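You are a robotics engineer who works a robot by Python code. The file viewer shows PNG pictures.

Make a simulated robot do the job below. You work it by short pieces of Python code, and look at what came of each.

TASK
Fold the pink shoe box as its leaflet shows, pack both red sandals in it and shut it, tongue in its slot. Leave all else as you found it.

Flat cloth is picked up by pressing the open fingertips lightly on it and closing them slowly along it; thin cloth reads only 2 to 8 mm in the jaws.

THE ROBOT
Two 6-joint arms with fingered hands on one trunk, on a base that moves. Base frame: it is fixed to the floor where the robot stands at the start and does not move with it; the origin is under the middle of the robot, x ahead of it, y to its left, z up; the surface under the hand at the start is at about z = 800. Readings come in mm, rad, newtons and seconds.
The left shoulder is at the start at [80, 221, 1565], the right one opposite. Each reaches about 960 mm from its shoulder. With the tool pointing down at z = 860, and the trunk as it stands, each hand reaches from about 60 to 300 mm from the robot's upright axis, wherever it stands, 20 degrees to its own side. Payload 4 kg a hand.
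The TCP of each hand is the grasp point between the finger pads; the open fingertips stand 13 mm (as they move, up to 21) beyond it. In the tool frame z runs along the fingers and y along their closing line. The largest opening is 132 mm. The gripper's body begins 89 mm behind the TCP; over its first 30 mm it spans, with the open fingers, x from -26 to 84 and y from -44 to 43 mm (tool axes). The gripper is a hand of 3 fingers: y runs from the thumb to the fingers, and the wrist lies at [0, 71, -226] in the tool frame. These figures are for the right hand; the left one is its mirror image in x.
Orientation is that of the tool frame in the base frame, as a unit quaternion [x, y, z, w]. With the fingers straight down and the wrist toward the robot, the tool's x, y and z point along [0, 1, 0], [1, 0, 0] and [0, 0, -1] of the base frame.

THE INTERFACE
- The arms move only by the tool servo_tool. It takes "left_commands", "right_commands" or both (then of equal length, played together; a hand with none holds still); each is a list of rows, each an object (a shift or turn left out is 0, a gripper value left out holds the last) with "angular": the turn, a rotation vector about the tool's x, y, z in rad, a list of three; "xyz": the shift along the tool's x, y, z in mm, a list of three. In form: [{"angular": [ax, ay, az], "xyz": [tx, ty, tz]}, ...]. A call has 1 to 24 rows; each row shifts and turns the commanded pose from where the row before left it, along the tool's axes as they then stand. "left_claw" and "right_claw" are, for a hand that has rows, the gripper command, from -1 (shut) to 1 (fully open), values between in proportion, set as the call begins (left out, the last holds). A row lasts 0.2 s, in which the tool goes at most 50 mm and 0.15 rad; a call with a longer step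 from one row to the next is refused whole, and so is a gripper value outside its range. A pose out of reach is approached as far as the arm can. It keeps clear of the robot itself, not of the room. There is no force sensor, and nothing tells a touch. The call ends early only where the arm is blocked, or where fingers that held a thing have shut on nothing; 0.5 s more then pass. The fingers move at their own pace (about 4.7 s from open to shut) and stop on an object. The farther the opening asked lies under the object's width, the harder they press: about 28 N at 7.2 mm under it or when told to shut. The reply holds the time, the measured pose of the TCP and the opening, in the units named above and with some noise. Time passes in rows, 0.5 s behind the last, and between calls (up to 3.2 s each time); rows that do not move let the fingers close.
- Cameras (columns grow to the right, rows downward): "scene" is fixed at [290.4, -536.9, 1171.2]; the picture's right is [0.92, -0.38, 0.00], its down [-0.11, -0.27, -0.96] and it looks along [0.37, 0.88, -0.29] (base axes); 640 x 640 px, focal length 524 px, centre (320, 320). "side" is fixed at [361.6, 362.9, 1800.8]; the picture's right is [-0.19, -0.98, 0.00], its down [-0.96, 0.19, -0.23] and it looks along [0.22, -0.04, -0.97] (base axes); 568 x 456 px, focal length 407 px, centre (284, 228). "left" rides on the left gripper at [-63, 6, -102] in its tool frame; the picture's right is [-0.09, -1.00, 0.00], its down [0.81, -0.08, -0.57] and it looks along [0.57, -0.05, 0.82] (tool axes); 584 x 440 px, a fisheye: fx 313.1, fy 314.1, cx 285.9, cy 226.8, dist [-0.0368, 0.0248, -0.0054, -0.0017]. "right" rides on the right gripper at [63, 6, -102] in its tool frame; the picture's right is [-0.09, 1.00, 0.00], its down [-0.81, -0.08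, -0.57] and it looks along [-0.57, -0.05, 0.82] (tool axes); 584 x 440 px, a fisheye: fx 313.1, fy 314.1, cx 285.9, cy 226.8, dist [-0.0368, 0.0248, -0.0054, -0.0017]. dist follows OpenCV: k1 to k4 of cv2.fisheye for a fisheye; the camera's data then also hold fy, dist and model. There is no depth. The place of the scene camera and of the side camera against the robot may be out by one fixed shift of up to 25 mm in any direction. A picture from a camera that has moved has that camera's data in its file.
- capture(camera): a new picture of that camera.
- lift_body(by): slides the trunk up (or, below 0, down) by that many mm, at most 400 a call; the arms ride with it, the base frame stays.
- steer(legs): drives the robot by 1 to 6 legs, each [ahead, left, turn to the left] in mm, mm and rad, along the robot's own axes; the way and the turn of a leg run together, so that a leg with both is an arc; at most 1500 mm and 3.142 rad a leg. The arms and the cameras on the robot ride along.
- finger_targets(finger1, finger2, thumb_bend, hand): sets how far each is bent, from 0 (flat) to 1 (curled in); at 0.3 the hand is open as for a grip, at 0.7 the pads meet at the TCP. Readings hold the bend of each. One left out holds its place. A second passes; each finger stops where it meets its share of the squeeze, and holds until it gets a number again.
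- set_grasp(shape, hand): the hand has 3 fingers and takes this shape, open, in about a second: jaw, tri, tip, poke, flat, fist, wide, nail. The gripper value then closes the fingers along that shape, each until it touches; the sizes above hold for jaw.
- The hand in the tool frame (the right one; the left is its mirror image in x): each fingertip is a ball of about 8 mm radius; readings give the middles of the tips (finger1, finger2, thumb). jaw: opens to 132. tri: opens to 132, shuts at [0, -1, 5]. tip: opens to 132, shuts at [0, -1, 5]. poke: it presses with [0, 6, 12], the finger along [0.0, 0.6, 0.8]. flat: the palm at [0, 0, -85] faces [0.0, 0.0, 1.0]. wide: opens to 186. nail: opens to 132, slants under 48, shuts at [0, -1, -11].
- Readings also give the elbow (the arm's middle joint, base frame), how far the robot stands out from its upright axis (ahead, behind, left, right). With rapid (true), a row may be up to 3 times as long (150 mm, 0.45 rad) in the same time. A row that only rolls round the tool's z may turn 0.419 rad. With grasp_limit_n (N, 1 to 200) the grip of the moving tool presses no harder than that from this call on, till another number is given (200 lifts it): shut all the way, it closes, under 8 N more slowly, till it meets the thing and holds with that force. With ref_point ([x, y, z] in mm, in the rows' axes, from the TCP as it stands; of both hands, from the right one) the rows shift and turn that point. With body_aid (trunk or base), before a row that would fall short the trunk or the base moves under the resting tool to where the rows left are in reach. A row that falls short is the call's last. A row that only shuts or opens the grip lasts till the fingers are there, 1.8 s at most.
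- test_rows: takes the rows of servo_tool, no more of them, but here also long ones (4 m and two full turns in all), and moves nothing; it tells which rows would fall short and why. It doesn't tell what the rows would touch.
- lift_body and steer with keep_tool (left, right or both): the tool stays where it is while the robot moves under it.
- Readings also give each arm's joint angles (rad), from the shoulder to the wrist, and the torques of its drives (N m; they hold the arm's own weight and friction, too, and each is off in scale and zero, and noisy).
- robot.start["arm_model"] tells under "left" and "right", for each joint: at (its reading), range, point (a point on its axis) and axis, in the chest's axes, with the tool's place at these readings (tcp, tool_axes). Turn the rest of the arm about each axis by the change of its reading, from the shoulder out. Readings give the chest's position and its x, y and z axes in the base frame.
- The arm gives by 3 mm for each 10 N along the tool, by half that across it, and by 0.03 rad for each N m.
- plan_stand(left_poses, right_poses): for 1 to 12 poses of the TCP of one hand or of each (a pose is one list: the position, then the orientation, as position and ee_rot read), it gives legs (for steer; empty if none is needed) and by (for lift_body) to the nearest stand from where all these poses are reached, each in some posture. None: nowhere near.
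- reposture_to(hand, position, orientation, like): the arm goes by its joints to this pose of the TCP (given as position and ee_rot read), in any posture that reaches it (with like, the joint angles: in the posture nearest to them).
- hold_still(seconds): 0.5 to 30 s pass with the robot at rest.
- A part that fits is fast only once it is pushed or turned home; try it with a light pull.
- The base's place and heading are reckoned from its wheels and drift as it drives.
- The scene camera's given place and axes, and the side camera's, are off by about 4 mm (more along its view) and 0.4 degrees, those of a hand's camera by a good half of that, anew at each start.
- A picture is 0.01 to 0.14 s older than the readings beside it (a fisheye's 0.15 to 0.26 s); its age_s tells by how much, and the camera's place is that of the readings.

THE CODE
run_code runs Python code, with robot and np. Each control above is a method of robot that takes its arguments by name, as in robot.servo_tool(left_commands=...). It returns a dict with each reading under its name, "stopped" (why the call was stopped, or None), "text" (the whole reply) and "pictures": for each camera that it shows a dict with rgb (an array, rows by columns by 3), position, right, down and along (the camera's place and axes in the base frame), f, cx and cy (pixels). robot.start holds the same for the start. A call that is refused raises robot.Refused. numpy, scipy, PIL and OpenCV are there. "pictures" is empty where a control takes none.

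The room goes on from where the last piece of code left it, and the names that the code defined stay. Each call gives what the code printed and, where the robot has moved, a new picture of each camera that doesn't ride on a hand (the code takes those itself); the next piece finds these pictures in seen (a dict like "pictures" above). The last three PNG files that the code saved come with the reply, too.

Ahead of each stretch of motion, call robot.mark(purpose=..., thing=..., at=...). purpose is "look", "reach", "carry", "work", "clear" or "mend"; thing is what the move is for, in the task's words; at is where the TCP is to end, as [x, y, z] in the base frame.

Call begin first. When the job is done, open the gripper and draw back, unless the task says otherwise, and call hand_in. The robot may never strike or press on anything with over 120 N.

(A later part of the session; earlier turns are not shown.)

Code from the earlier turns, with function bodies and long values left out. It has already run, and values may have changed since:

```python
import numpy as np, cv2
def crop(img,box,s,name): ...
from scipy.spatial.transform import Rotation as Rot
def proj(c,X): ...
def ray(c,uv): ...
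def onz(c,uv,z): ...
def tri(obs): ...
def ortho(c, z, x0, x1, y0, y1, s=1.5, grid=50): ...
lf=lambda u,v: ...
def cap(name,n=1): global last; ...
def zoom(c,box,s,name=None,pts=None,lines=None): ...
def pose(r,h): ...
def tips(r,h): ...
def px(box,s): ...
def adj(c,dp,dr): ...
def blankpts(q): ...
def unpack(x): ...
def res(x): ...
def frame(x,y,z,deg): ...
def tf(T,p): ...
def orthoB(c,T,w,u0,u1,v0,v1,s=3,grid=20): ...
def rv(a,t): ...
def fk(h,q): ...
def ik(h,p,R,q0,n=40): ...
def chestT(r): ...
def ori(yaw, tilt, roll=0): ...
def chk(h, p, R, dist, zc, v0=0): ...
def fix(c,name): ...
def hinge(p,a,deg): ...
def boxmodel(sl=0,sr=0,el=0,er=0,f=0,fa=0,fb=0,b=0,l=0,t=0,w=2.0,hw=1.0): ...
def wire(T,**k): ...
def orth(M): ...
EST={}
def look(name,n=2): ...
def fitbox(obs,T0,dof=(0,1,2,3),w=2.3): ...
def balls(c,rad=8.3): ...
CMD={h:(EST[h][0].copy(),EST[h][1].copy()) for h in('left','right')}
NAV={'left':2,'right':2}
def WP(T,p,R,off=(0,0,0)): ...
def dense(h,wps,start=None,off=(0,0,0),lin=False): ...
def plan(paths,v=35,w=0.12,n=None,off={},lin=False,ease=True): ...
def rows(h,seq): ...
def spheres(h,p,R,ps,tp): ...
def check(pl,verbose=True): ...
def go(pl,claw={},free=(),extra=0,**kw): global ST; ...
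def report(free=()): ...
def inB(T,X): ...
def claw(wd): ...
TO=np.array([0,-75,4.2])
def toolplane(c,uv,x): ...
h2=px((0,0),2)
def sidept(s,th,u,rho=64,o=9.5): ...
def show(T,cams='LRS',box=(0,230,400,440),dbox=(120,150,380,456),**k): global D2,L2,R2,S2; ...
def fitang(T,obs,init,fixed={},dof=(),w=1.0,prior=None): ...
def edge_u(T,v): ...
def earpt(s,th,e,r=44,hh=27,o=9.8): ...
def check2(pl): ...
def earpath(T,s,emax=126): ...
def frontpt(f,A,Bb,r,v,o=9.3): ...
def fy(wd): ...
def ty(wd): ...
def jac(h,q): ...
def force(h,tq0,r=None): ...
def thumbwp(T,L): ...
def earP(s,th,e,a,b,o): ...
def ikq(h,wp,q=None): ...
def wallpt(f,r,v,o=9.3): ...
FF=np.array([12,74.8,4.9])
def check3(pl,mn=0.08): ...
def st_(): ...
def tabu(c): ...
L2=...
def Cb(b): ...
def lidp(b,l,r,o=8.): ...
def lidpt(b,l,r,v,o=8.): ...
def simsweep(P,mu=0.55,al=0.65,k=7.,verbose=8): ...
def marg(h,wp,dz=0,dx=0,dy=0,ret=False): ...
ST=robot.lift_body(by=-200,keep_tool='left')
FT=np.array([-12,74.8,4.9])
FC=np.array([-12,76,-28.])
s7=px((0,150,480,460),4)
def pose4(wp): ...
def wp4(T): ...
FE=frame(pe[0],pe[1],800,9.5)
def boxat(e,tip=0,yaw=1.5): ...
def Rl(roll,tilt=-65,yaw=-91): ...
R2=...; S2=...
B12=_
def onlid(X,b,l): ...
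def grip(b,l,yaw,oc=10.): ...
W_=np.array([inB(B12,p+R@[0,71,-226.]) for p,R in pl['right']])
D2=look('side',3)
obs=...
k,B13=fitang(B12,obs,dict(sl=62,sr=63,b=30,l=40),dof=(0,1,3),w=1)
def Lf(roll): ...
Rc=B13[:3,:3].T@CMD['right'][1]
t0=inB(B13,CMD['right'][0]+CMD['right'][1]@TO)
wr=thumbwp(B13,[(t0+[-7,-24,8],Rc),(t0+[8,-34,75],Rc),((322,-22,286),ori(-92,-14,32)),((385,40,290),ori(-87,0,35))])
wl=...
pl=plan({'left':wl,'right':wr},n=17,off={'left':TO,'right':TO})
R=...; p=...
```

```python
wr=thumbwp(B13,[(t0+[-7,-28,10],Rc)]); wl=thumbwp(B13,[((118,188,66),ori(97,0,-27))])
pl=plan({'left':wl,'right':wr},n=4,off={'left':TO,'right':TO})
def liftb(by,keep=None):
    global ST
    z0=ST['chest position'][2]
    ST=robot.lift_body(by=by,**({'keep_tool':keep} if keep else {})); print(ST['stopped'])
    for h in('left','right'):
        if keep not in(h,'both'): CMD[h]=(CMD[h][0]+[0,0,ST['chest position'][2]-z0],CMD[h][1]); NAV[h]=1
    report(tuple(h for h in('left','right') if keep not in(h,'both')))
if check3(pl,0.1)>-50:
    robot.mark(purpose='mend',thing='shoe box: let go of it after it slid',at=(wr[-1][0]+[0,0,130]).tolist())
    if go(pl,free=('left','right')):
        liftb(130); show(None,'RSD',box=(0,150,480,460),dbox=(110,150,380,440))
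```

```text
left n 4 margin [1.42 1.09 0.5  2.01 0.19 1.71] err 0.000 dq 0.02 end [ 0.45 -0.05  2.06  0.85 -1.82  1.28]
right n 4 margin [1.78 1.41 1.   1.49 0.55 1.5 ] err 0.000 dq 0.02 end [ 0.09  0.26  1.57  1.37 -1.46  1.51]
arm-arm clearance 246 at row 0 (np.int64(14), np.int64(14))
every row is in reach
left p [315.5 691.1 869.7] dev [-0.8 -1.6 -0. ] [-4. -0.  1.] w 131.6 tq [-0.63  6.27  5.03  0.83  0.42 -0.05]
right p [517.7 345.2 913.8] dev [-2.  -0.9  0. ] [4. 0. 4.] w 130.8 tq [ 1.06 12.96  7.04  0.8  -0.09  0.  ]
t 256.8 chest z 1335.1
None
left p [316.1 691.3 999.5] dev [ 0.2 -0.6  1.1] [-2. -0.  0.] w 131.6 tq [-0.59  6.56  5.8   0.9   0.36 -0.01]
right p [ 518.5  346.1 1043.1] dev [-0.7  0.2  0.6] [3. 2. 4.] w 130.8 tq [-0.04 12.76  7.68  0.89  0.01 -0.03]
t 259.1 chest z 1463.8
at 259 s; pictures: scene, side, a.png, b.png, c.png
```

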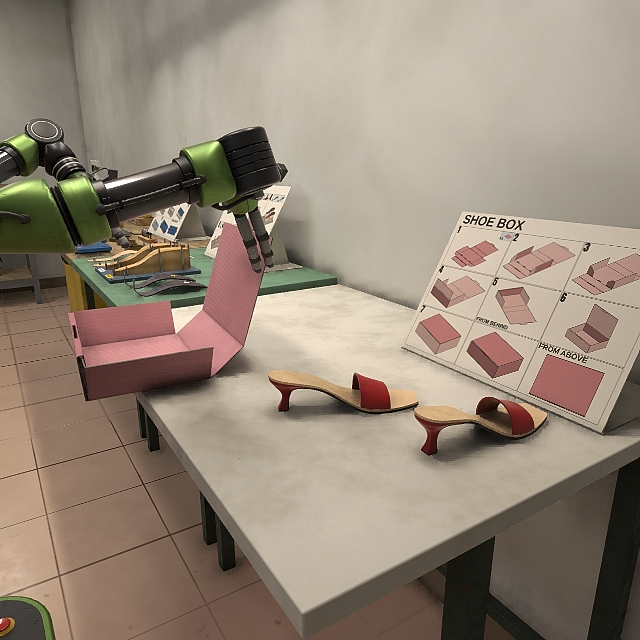

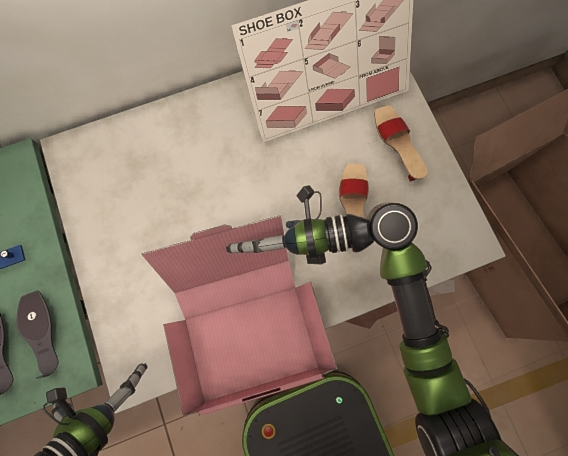

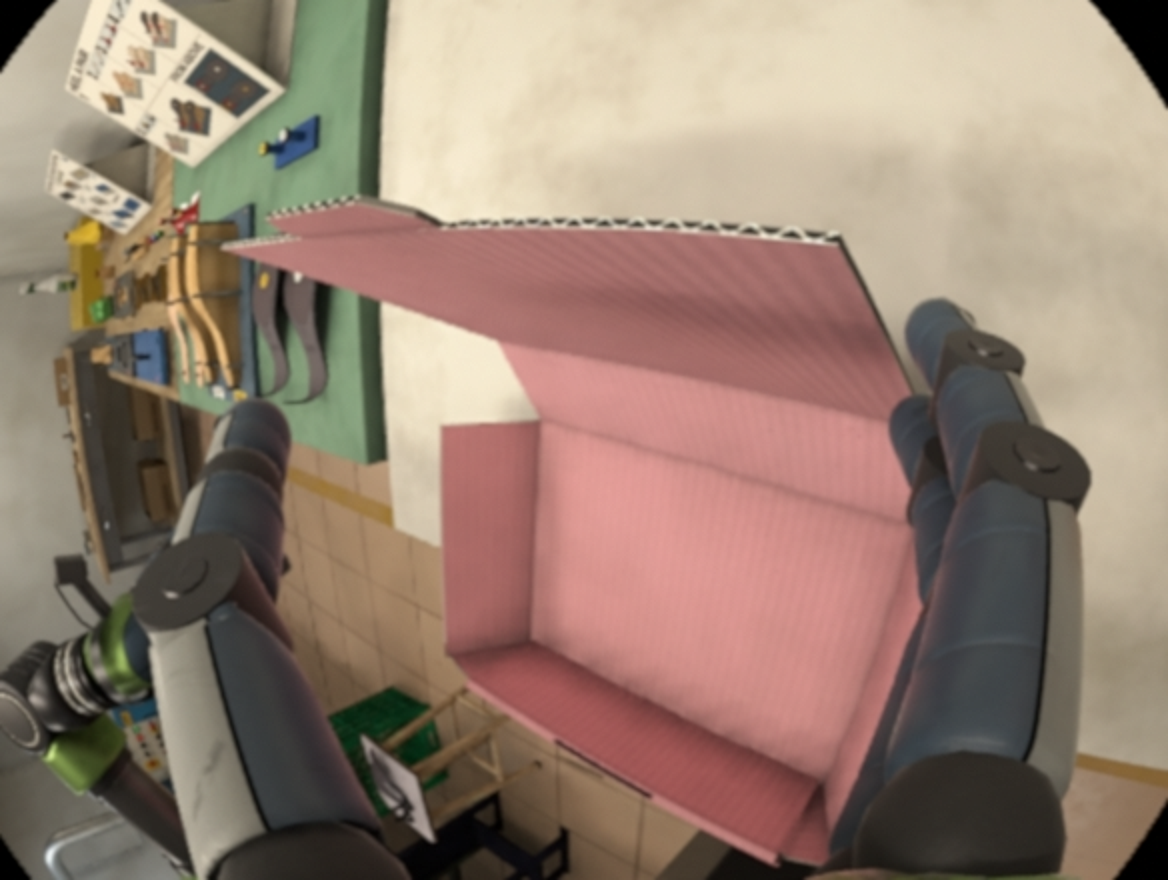

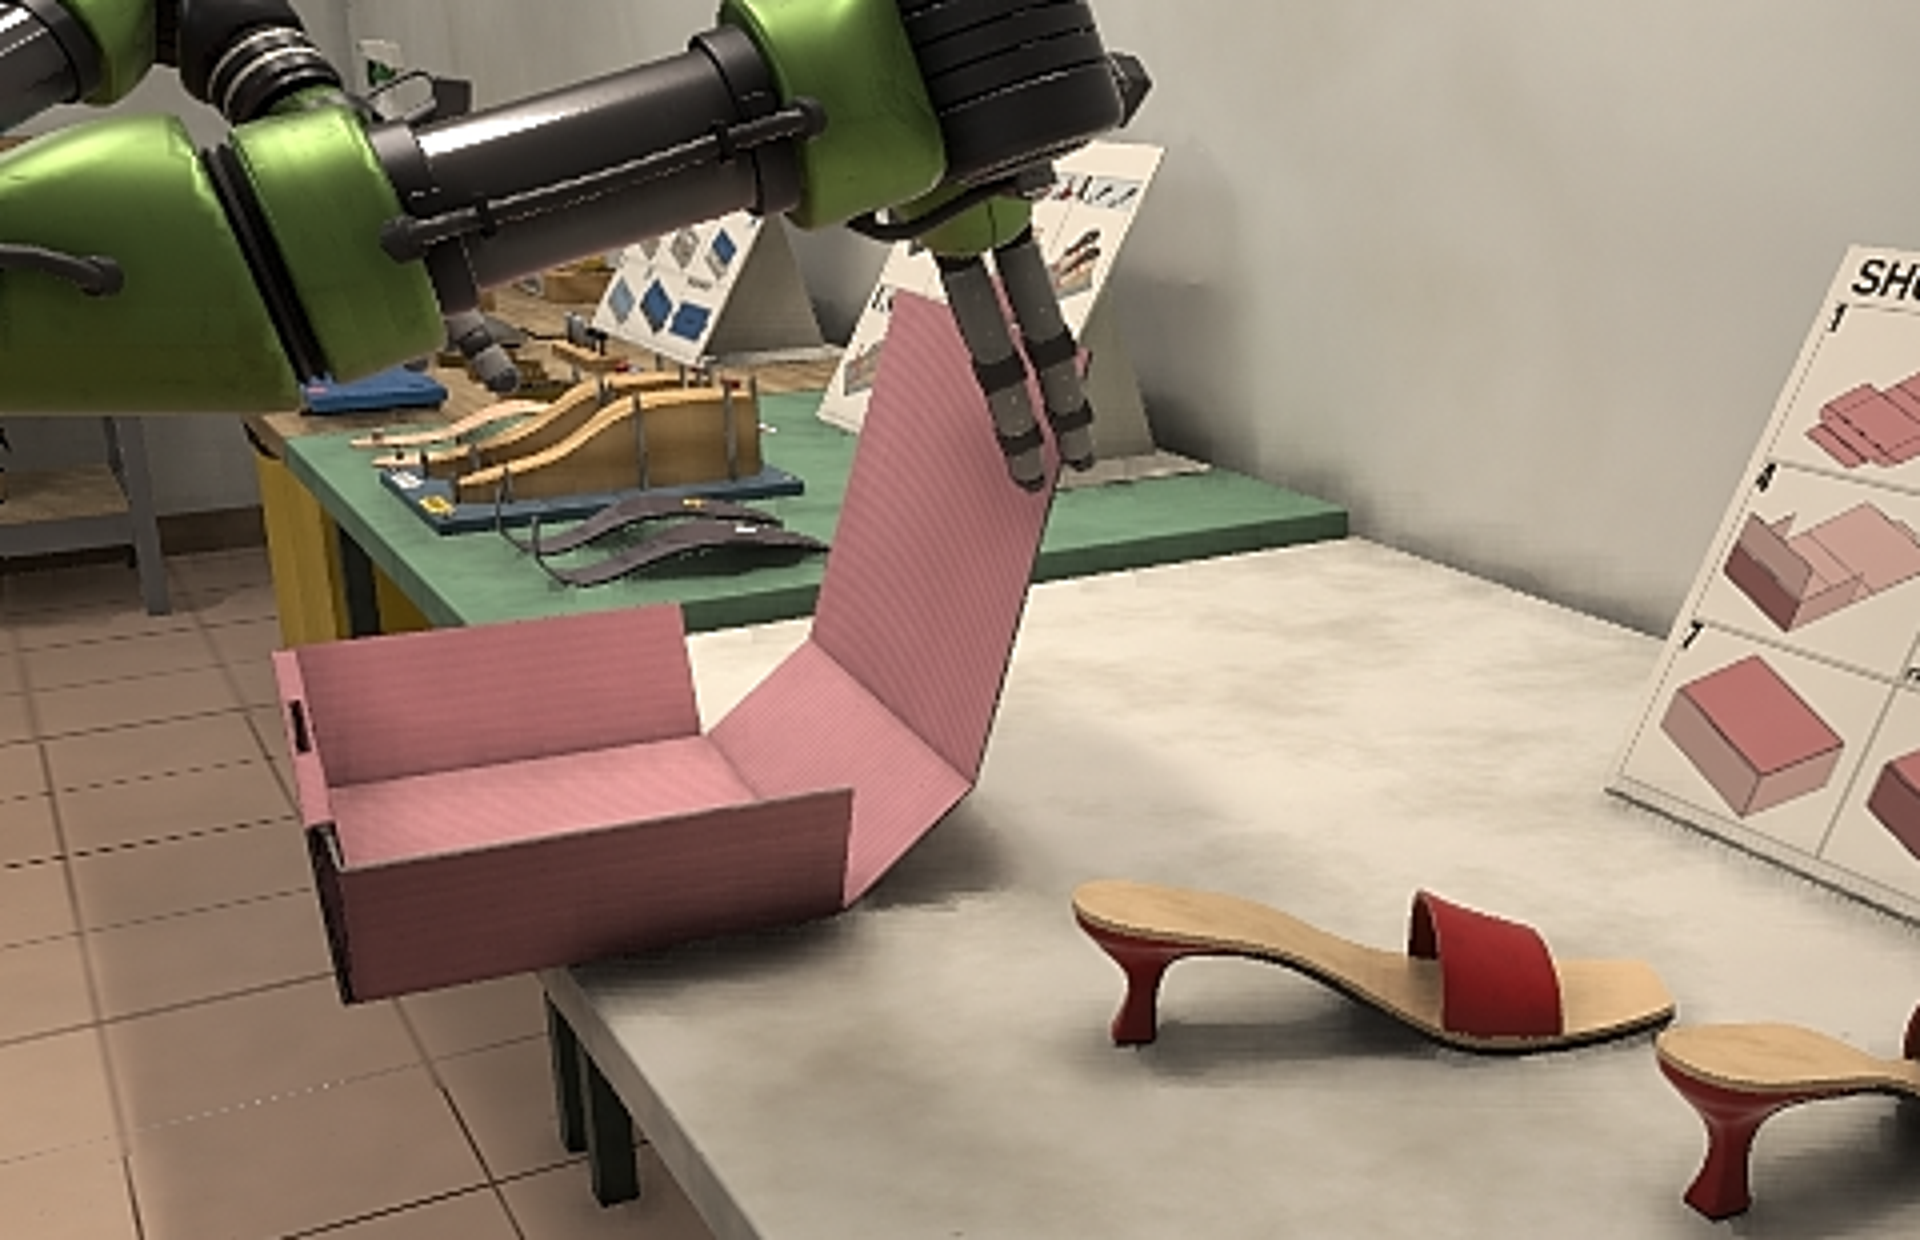

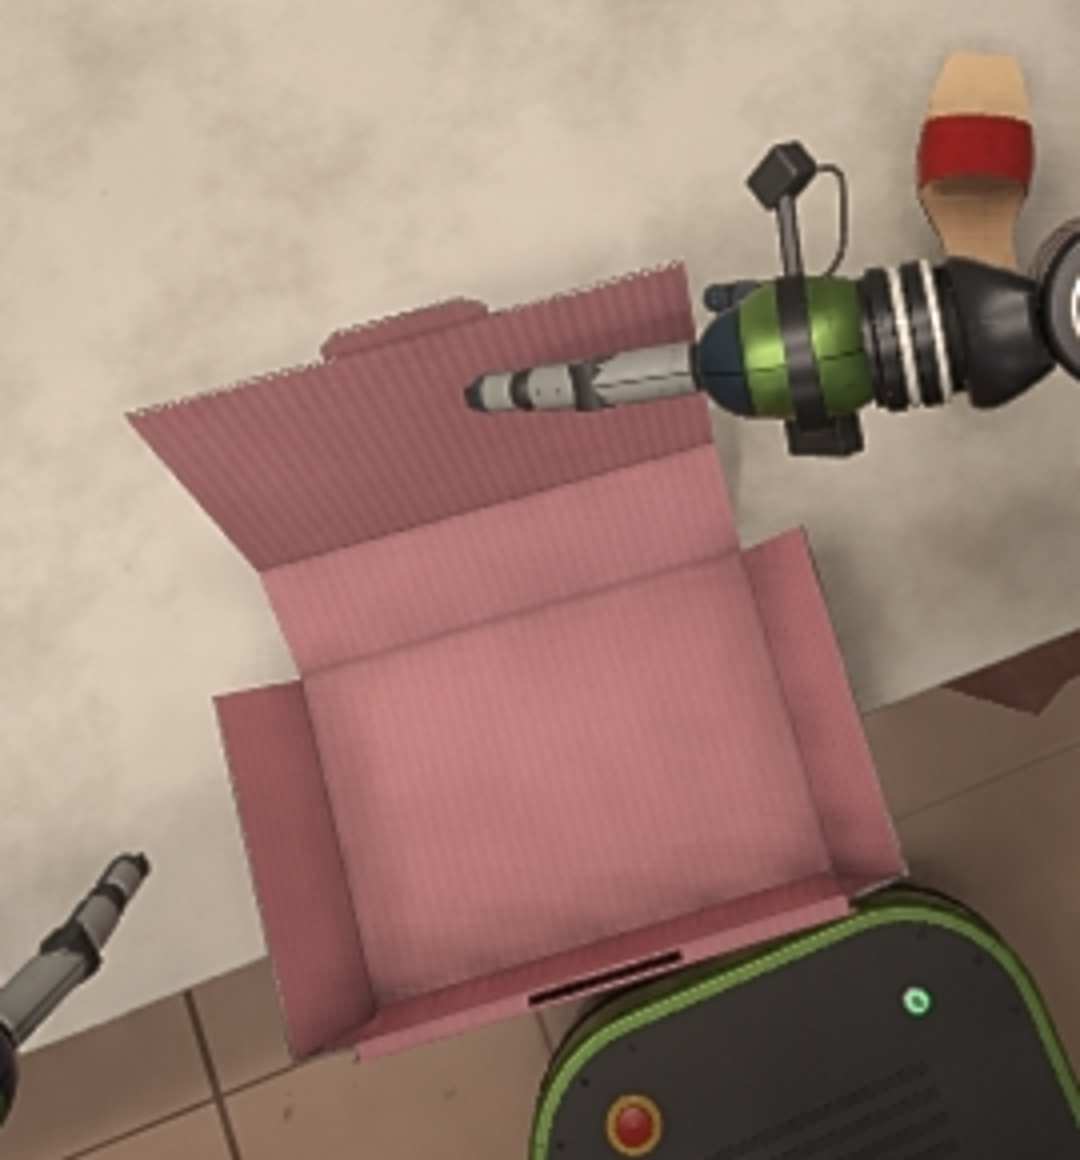

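```python
d6=px((110,150,380,440),4)
obs=[(S2,'lid',2,s7(896,289)),(S2,'lid',0,s7(974,783)),(S2,'lid',1,s7(811,638)),(S2,'sideR',2,s7(853,788)),(S2,'sideR',3,s7(345,871)),(S2,'sideR',0,s7(355,1002)),(S2,'sideL',2,s7(679,604)),(S2,'back',1,s7(704,735)),
     (D2,'lid',2,d6(124,413)),(D2,'lid',3,d6(683,261)),(D2,'sideL',2,d6(213,698)),(D2,'sideL',3,d6(292,1062)),(D2,'sideR',2,d6(803,524)),(D2,'sideR',3,d6(909,874)),(R2,'lid',3,h2(838,236)),(R2,'lid',2,h2(220,245)),(R2,'sideL',2,h2(441,425))]
k,B13=fitang(B13,obs,dict(sl=62,sr=63,b=38,l=35),dof=(0,1,3),w=1)
print(inB(FE,B13[:3,3]),inB(FE,B12[:3,3]))
B14=FE@frame(48,12,0,0.5)
wr=[WP(B13,(312,-28,292),ori(-92,-16,28),TO),WP(B13,(385,10,295),ori(-86,-2,30),TO),WP(B14,(335,70,285),ori(-93,0,30),TO)]
wl=thumbwp(B13,[((-10,60,135),Lf(-22)),((-40,-50,88),Lf(-20)),((-30,-75,46),Lf(-20))])
pa=plan({'left':wl,'right':wr},n=13,off={'left':TO,'right':TO})
for p,R in pa['right']: print(onlid(inB(B13,np.array([p+R@TO,p+R@FT,p+R@FF])),k['b'],k['l']).round().tolist())
c0=dict(CMD); CMD['left']=pa['left'][-1]
wl2=[WP(B13,(-15,-75,44),Lf(-22),TO),WP(B14,(-16,-75,44),Lf(-50),TO)]
pb=plan({'left':wl2},n=10,off={'left':TO}); CMD.update(c0)
pl={'left':pa['left']+pb['left'],'right':pa['right']+[pa['right'][-1]]*10}
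cl=check3(pl,0.1)
```

```text
{'sl': 59.9, 'sr': 64.9, 'b': 39.0, 'l': 32.6} [228.87 418.51 800.     4.28] res [ 1.8 -0.8  0.1  0.8  0.  -0.1  0.4  0.  -1.  -0.2  0.7  0.5  0.2  0.6  1.1  0.5  1.6 -0.3  1.3 -0.8  0.1 -0.3 -0.2  0.1  0.4  0.6  0.1  0.4 -0.7 -0.1  0.4
  0.8 -0.   0.4]
[-69.08  42.26   0.  ] [11.33 -1.55  0.  ]
[[230.0, -33.0, -59.0], [147.0, -152.0, -19.0], [162.0, -154.0, -1.0]]
[[233.0, -33.0, -54.0], [160.0, -159.0, -18.0], [176.0, -161.0, -0.0]]
[[237.0, -32.0, -47.0], [174.0, -165.0, -16.0], [190.0, -166.0, 1.0]]
[[241.0, -30.0, -39.0], [188.0, -169.0, -14.0], [205.0, -170.0, 4.0]]
[[245.0, -29.0, -30.0], [203.0, -171.0, -10.0], [220.0, -172.0, 6.0]]
[[253.0, -23.0, -12.0], [221.0, -169.0, 3.0], [239.0, -169.0, 19.0]]
[[261.0, -11.0, 10.0], [239.0, -160.0, 22.0], [256.0, -159.0, 38.0]]
[[269.0, 2.0, 31.0], [255.0, -147.0, 39.0], [273.0, -146.0, 55.0]]
[[275.0, 18.0, 51.0], [266.0, -131.0, 56.0], [284.0, -130.0, 72.0]]
[[279.0, 38.0, 70.0], [271.0, -112.0, 73.0], [289.0, -111.0, 89.0]]
[[281.0, 59.0, 86.0], [273.0, -91.0, 87.0], [291.0, -90.0, 103.0]]
[[282.0, 76.0, 97.0], [275.0, -74.0, 97.0], [293.0, -73.0, 113.0]]
[[282.0, 84.0, 102.0], [275.0, -67.0, 102.0], [293.0, -66.0, 118.0]]
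left n 23 margin [1.25 0.58 0.3  2.01 0.19 1.27] err 0.000 dq 0.17 end [-0.62 -0.33  1.7   0.45 -0.35  1.56]
right n 23 margin [1.6  1.38 0.82 1.53 0.55 1.32] err 0.000 dq 0.12 end [-0.27  0.78  1.07  0.55 -1.2   1.68]
arm-arm clearance 187 at row 17 (np.int64(18), np.int64(22))
left hand would fall short: row 5, 6, 7, 8, 9, 10, 11, 12, 13 (row 5: the arm would meet the robot's body; short by 6.0 mm and 0.0 rad; another posture of the arm reaches the last pose; with body_aid the robot looks for a place from which the rows are in reach)
at 259 s; pictures: scene, side
```

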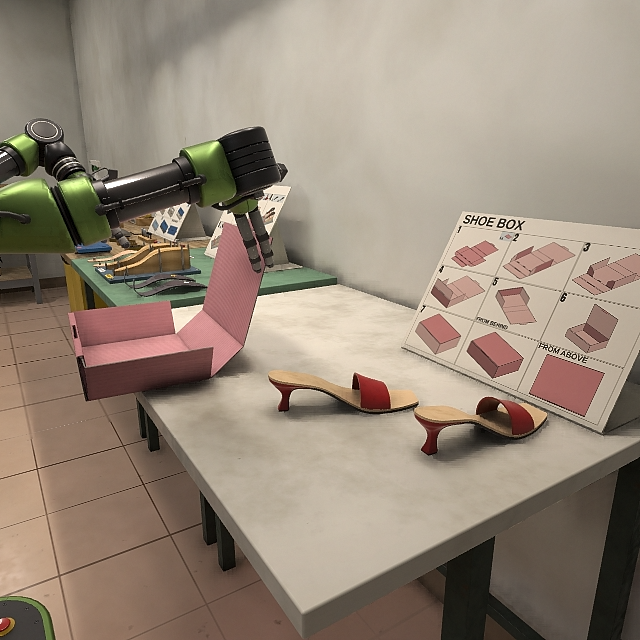

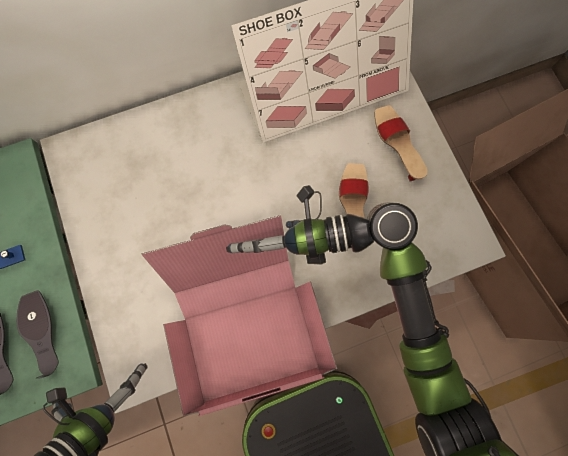

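```python
wl=thumbwp(B13,[((25,70,122),Lf(-11)),((-32,-25,98),Lf(-4)),((-36,-65,70),Lf(-4)),((-28,-75,46),Lf(-8))])
pa=plan({'left':wl,'right':wr},n=13,off={'left':TO,'right':TO})
c0=dict(CMD); CMD['left']=pa['left'][-1]
Bm=FE@frame(-12,28,0,-2.5)
wl2=[WP(B13,(-16,-75,44),Lf(-11),TO),WP(Bm,(-16,-75,44),Lf(-25),TO),WP(B14,(-16,-75,44),Lf(-44),TO)]
pb=plan({'left':wl2},n=11,off={'left':TO}); CMD.update(c0)
pl={'left':pa['left']+pb['left'],'right':pa['right']+[pa['right'][-1]]*11}
print([inB(B13,p+R@TO).round().tolist() for p,R in pa['left']])
if check3(pl,0.08)>-50:
    robot.mark(purpose='mend',thing='shoe box: push it back onto the table',at=wl2[-1][0].tolist())
    go(pl,free=('left','right')); show(None,'LSD',box=(0,150,480,460),dbox=(110,120,380,410))
```

```text
[[110.0, 182.0, 187.0], [92.0, 161.0, 171.0], [75.0, 139.0, 156.0], [58.0, 116.0, 143.0], [40.0, 92.0, 131.0], [23.0, 68.0, 121.0], [5.0, 43.0, 115.0], [-13.0, 19.0, 110.0], [-27.0, -8.0, 104.0], [-33.0, -36.0, 93.0], [-36.0, -61.0, 75.0], [-32.0, -72.0, 56.0], [-28.0, -75.0, 46.0]]
left n 24 margin [1.28 0.76 0.41 2.02 0.19 1.15] err 0.000 dq 0.12 end [-0.59 -0.31  1.74  0.45 -0.5   1.62]
right n 24 margin [1.6  1.38 0.82 1.53 0.55 1.32] err 0.000 dq 0.12 end [-0.27  0.78  1.07  0.55 -1.2   1.68]
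arm-arm clearance 166 at row 17 (np.int64(18), np.int64(22))
every row is in reach
left p [327.4 405.3 847.6] dev [0.4 1.5 0.6] [2. 5. 5.] w 131.6 tq [-0.54  2.83  6.32 -0.09  0.88 -0.13]
right p [ 674.1  461.5 1089.9] dev [-0.   1.1  1.3] [-0. -1.  2.] w 130.8 tq [ 0.92 21.    7.14  0.26  0.37  0.05]
t 264.4 chest z 1463.8
at 264 s; pictures: scene, side, a.png, b.png, c.png
```

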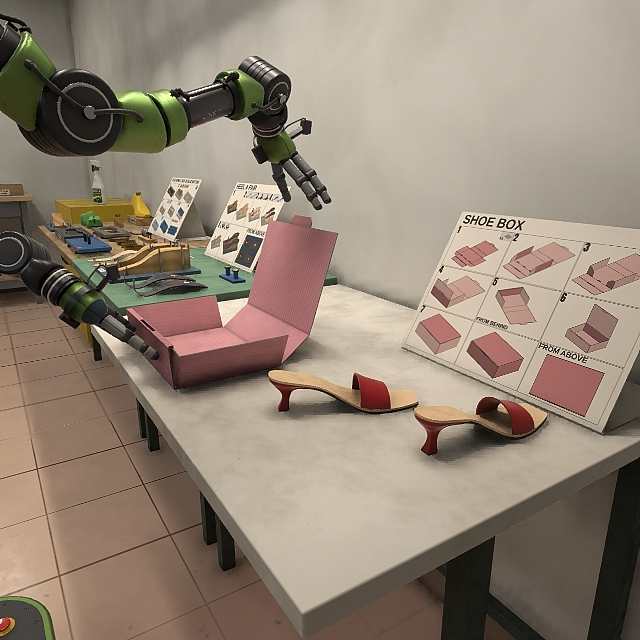

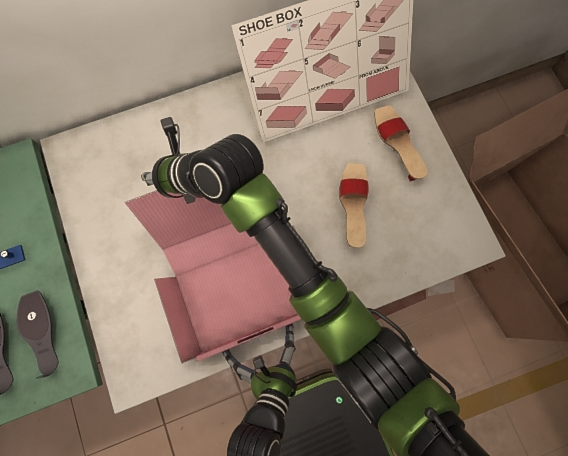

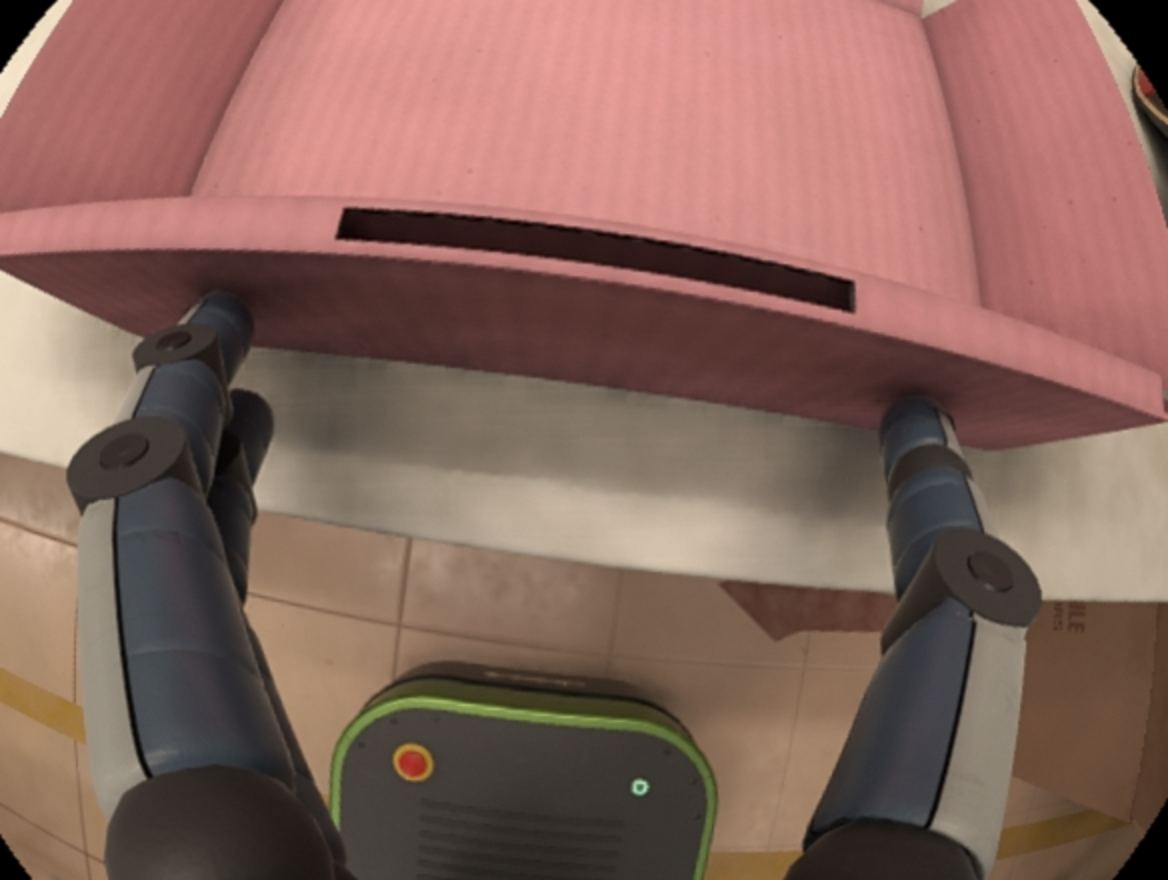

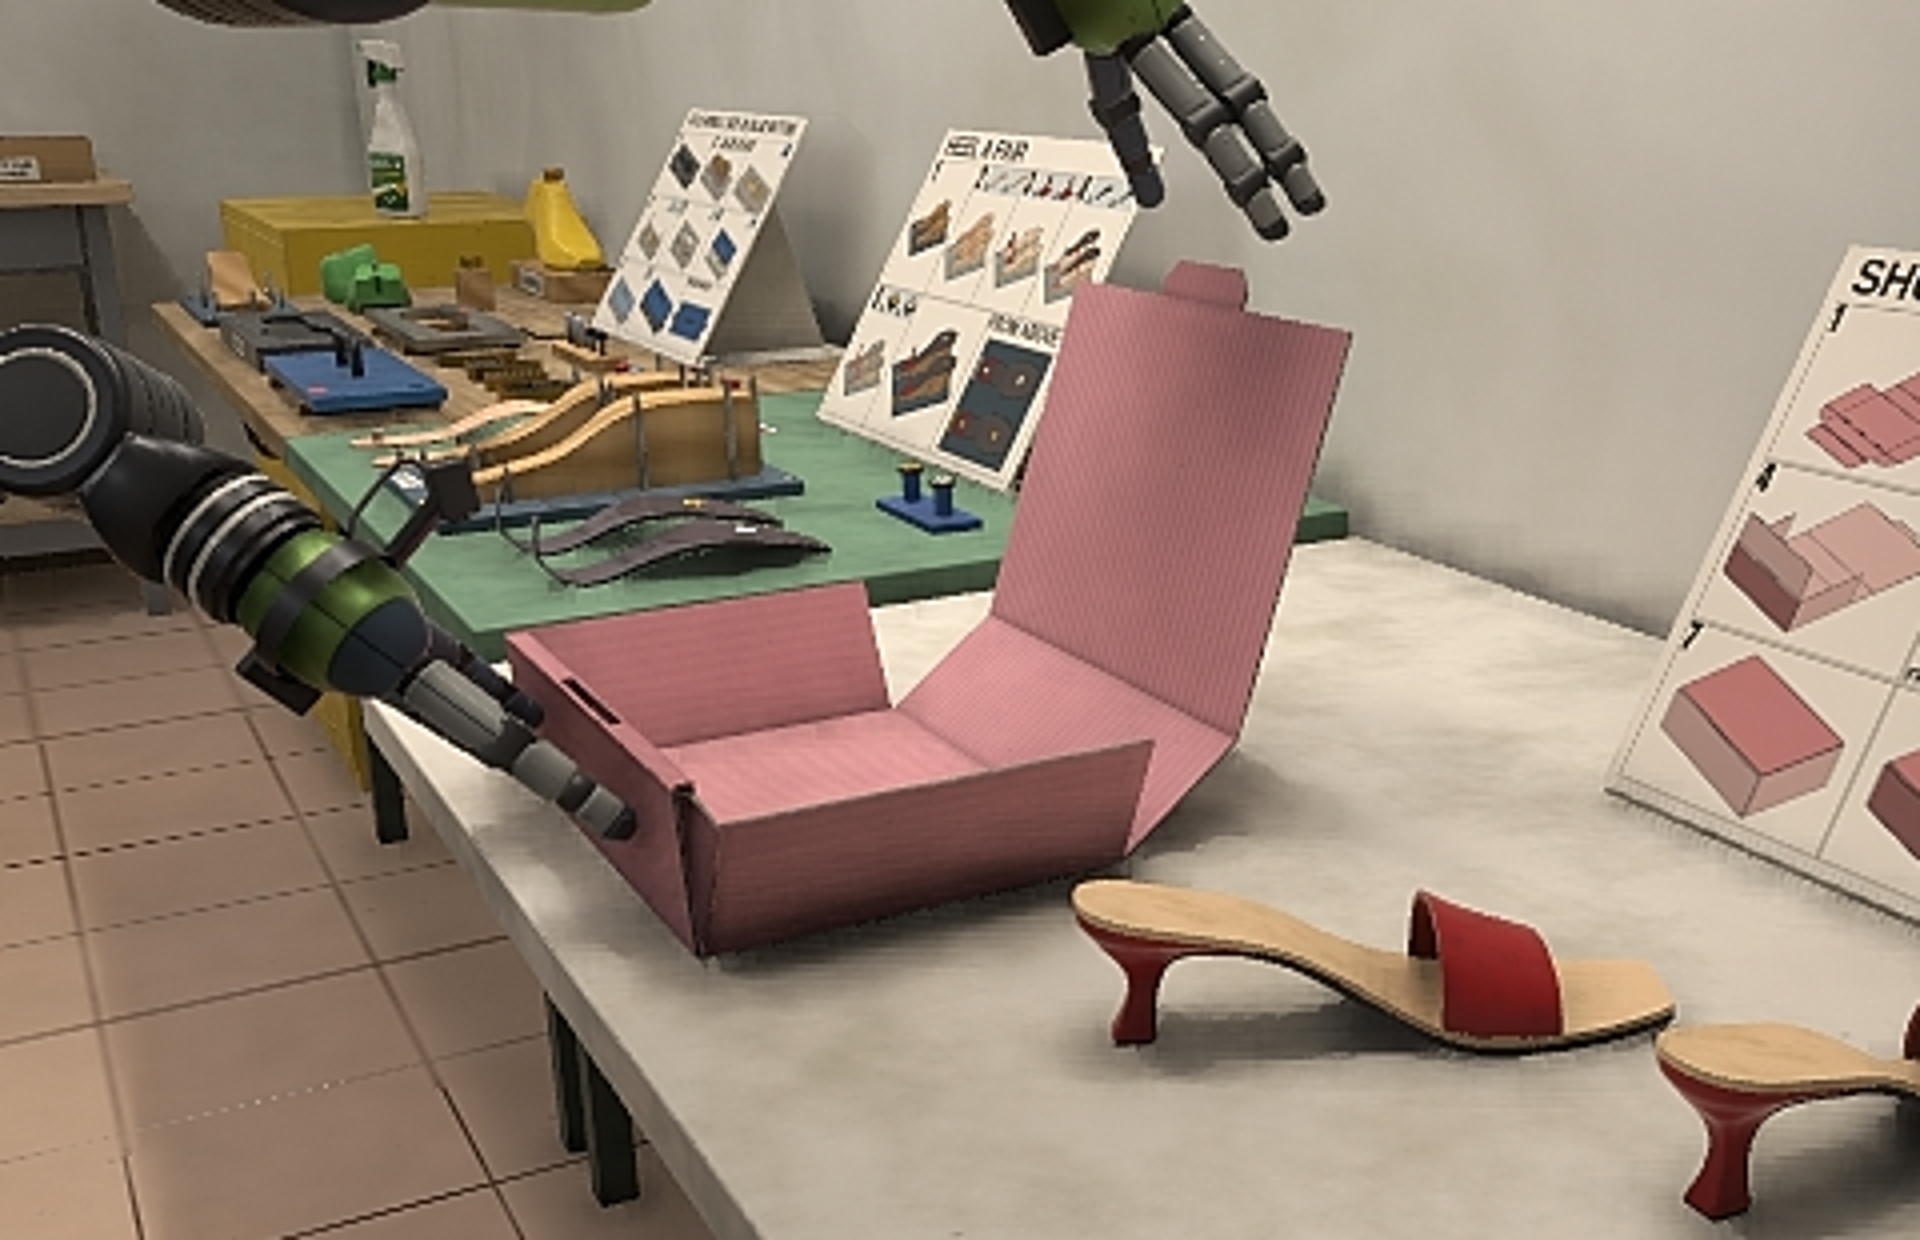

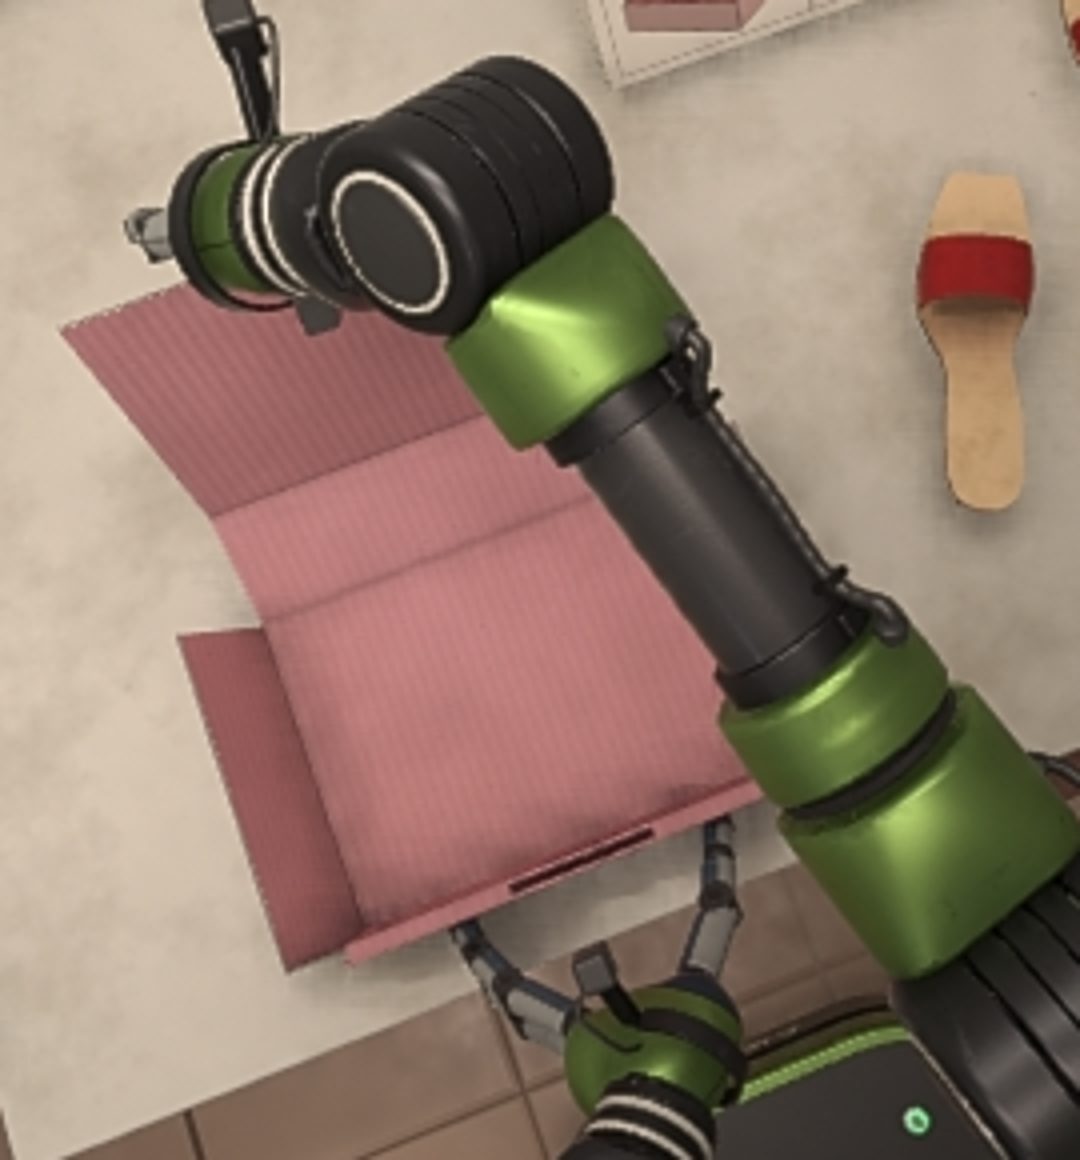

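```python
d7=px((110,120,380,410),4)
obs=[(S2,'lid',2,s7(1075,282)),(S2,'lid',3,s7(1353,331)),(S2,'lid',0,s7(1239,739)),(S2,'lid',1,s7(991,613)),(S2,'sideR',2,s7(1155,738)),(S2,'sideR',3,s7(722,827)),(S2,'front',0,s7(697,957)),(S2,'sideL',2,s7(863,584)),(S2,'back',1,s7(895,708)),
     (D2,'lid',2,d7(58,330)),(D2,'sideL',2,d7(177,638)),(D2,'sideL',3,d7(285,972)),(L2,'slotT','c',h2(600,251))]
k,B14=fitang(B14,obs[:-1],dict(sl=62,sr=63,b=38,l=35),dof=(0,1,3),w=1)
print(inB(FE,B14[:3,3]),inB(B14,tips(ST,'left')).round(1))
print([inB(B14,onz(L2,h2(*q),878.)).round(1) for q in((335,240),(343,207),(856,281),(855,314))])
def Rv(roll): return Rot.from_euler('y',-roll,degrees=True).as_matrix()@ori(-85.8,0)
b0,l0=k['b'],k['l']
wr=[WP(B14,lidpt(b0,l0,212,73,24),Rv(28),TO),WP(B14,lidpt(b0+1,l0+1,184,73,30),Rv(26),TO)]
wr+=[WP(B14,lidpt(b,l,r,73,o),Rv(ro),TO) for b,l,r,o,ro in[(50,41,179,15,17),(60,49,178,9.5,10),(75,60,173,9,3),(91,70,168,9,-2),(102,76,165,9,-4)]]
pa=plan({'right':wr},n=19,off={'right':TO})
pb=plan({'left':[WP(B14,inB(B14,CMD['left'][0]+CMD['left'][1]@TO),Lf(-56),TO)]},n=7,off={'left':TO})
pl={'right':pa['right'],'left':pb['left']+[pb['left'][-1]]*12}
if check3(pl,0.1)>0:
    robot.mark(purpose='work',thing='shoe box lid: lay it over to fold the tongue',at=wr[-1][0].tolist())
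    go(pl); show(None,'LRS',box=(0,200,400,440))
```

```text
{'sl': 62.9, 'sr': 63.8, 'b': 36.6, 'l': 34.8} [350.52 411.05 800.     9.97] res [ 1.  -1.  -0.3 -0.1 -0.1  0.3  0.   0.5 -0.1  0.4  0.  -0.3  0.4 -0.1 -0.3 -0.4  0.   0.1 -0.   0.1 -0.  -0.1  0.1  0.4]
[49.67 14.82  0.  ] [[-16.4  73.   52.4]
 [-33.6  70.9  35.2]
 [-16.5 -76.2  44.9]]
[array([-8.8, 40.5, 78. ]), array([-2.8, 40.8, 78. ]), array([ -2.5, -42.8,  78. ]), array([ -8.6, -42.4,  78. ])]
left n 19 margin [1.22 0.81 0.83 2.36 1.53 1.38] err 0.000 dq 0.05 end [-0.65 -0.34  1.65  0.5  -0.21  1.44]
right n 19 margin [1.5  1.2  0.55 2.18 0.33 1.01] err 0.000 dq 0.22 end [-0.36  0.24  1.47  0.69 -1.54  1.93]
arm-arm clearance 35 at row 18 (np.int64(6), np.int64(14))
every row is in reach
left p [329.5 406.  845.6] dev [ 1.8  1.5 -0.9] [-2. -3.  2.] w 131.6 tq [-0.63  2.04  5.88 -0.11  0.97 -0.13]
right p [373.2 414.1 896.6] dev [-1.3  0.7  1.2] [-0. -2. -1.] w 131.5 tq [ 0.56 12.3   6.32  0.19  0.11 -0.14]
t 268.7 chest z 1464.1
at 269 s; pictures: scene, side, a.png, b.png, c.png
```

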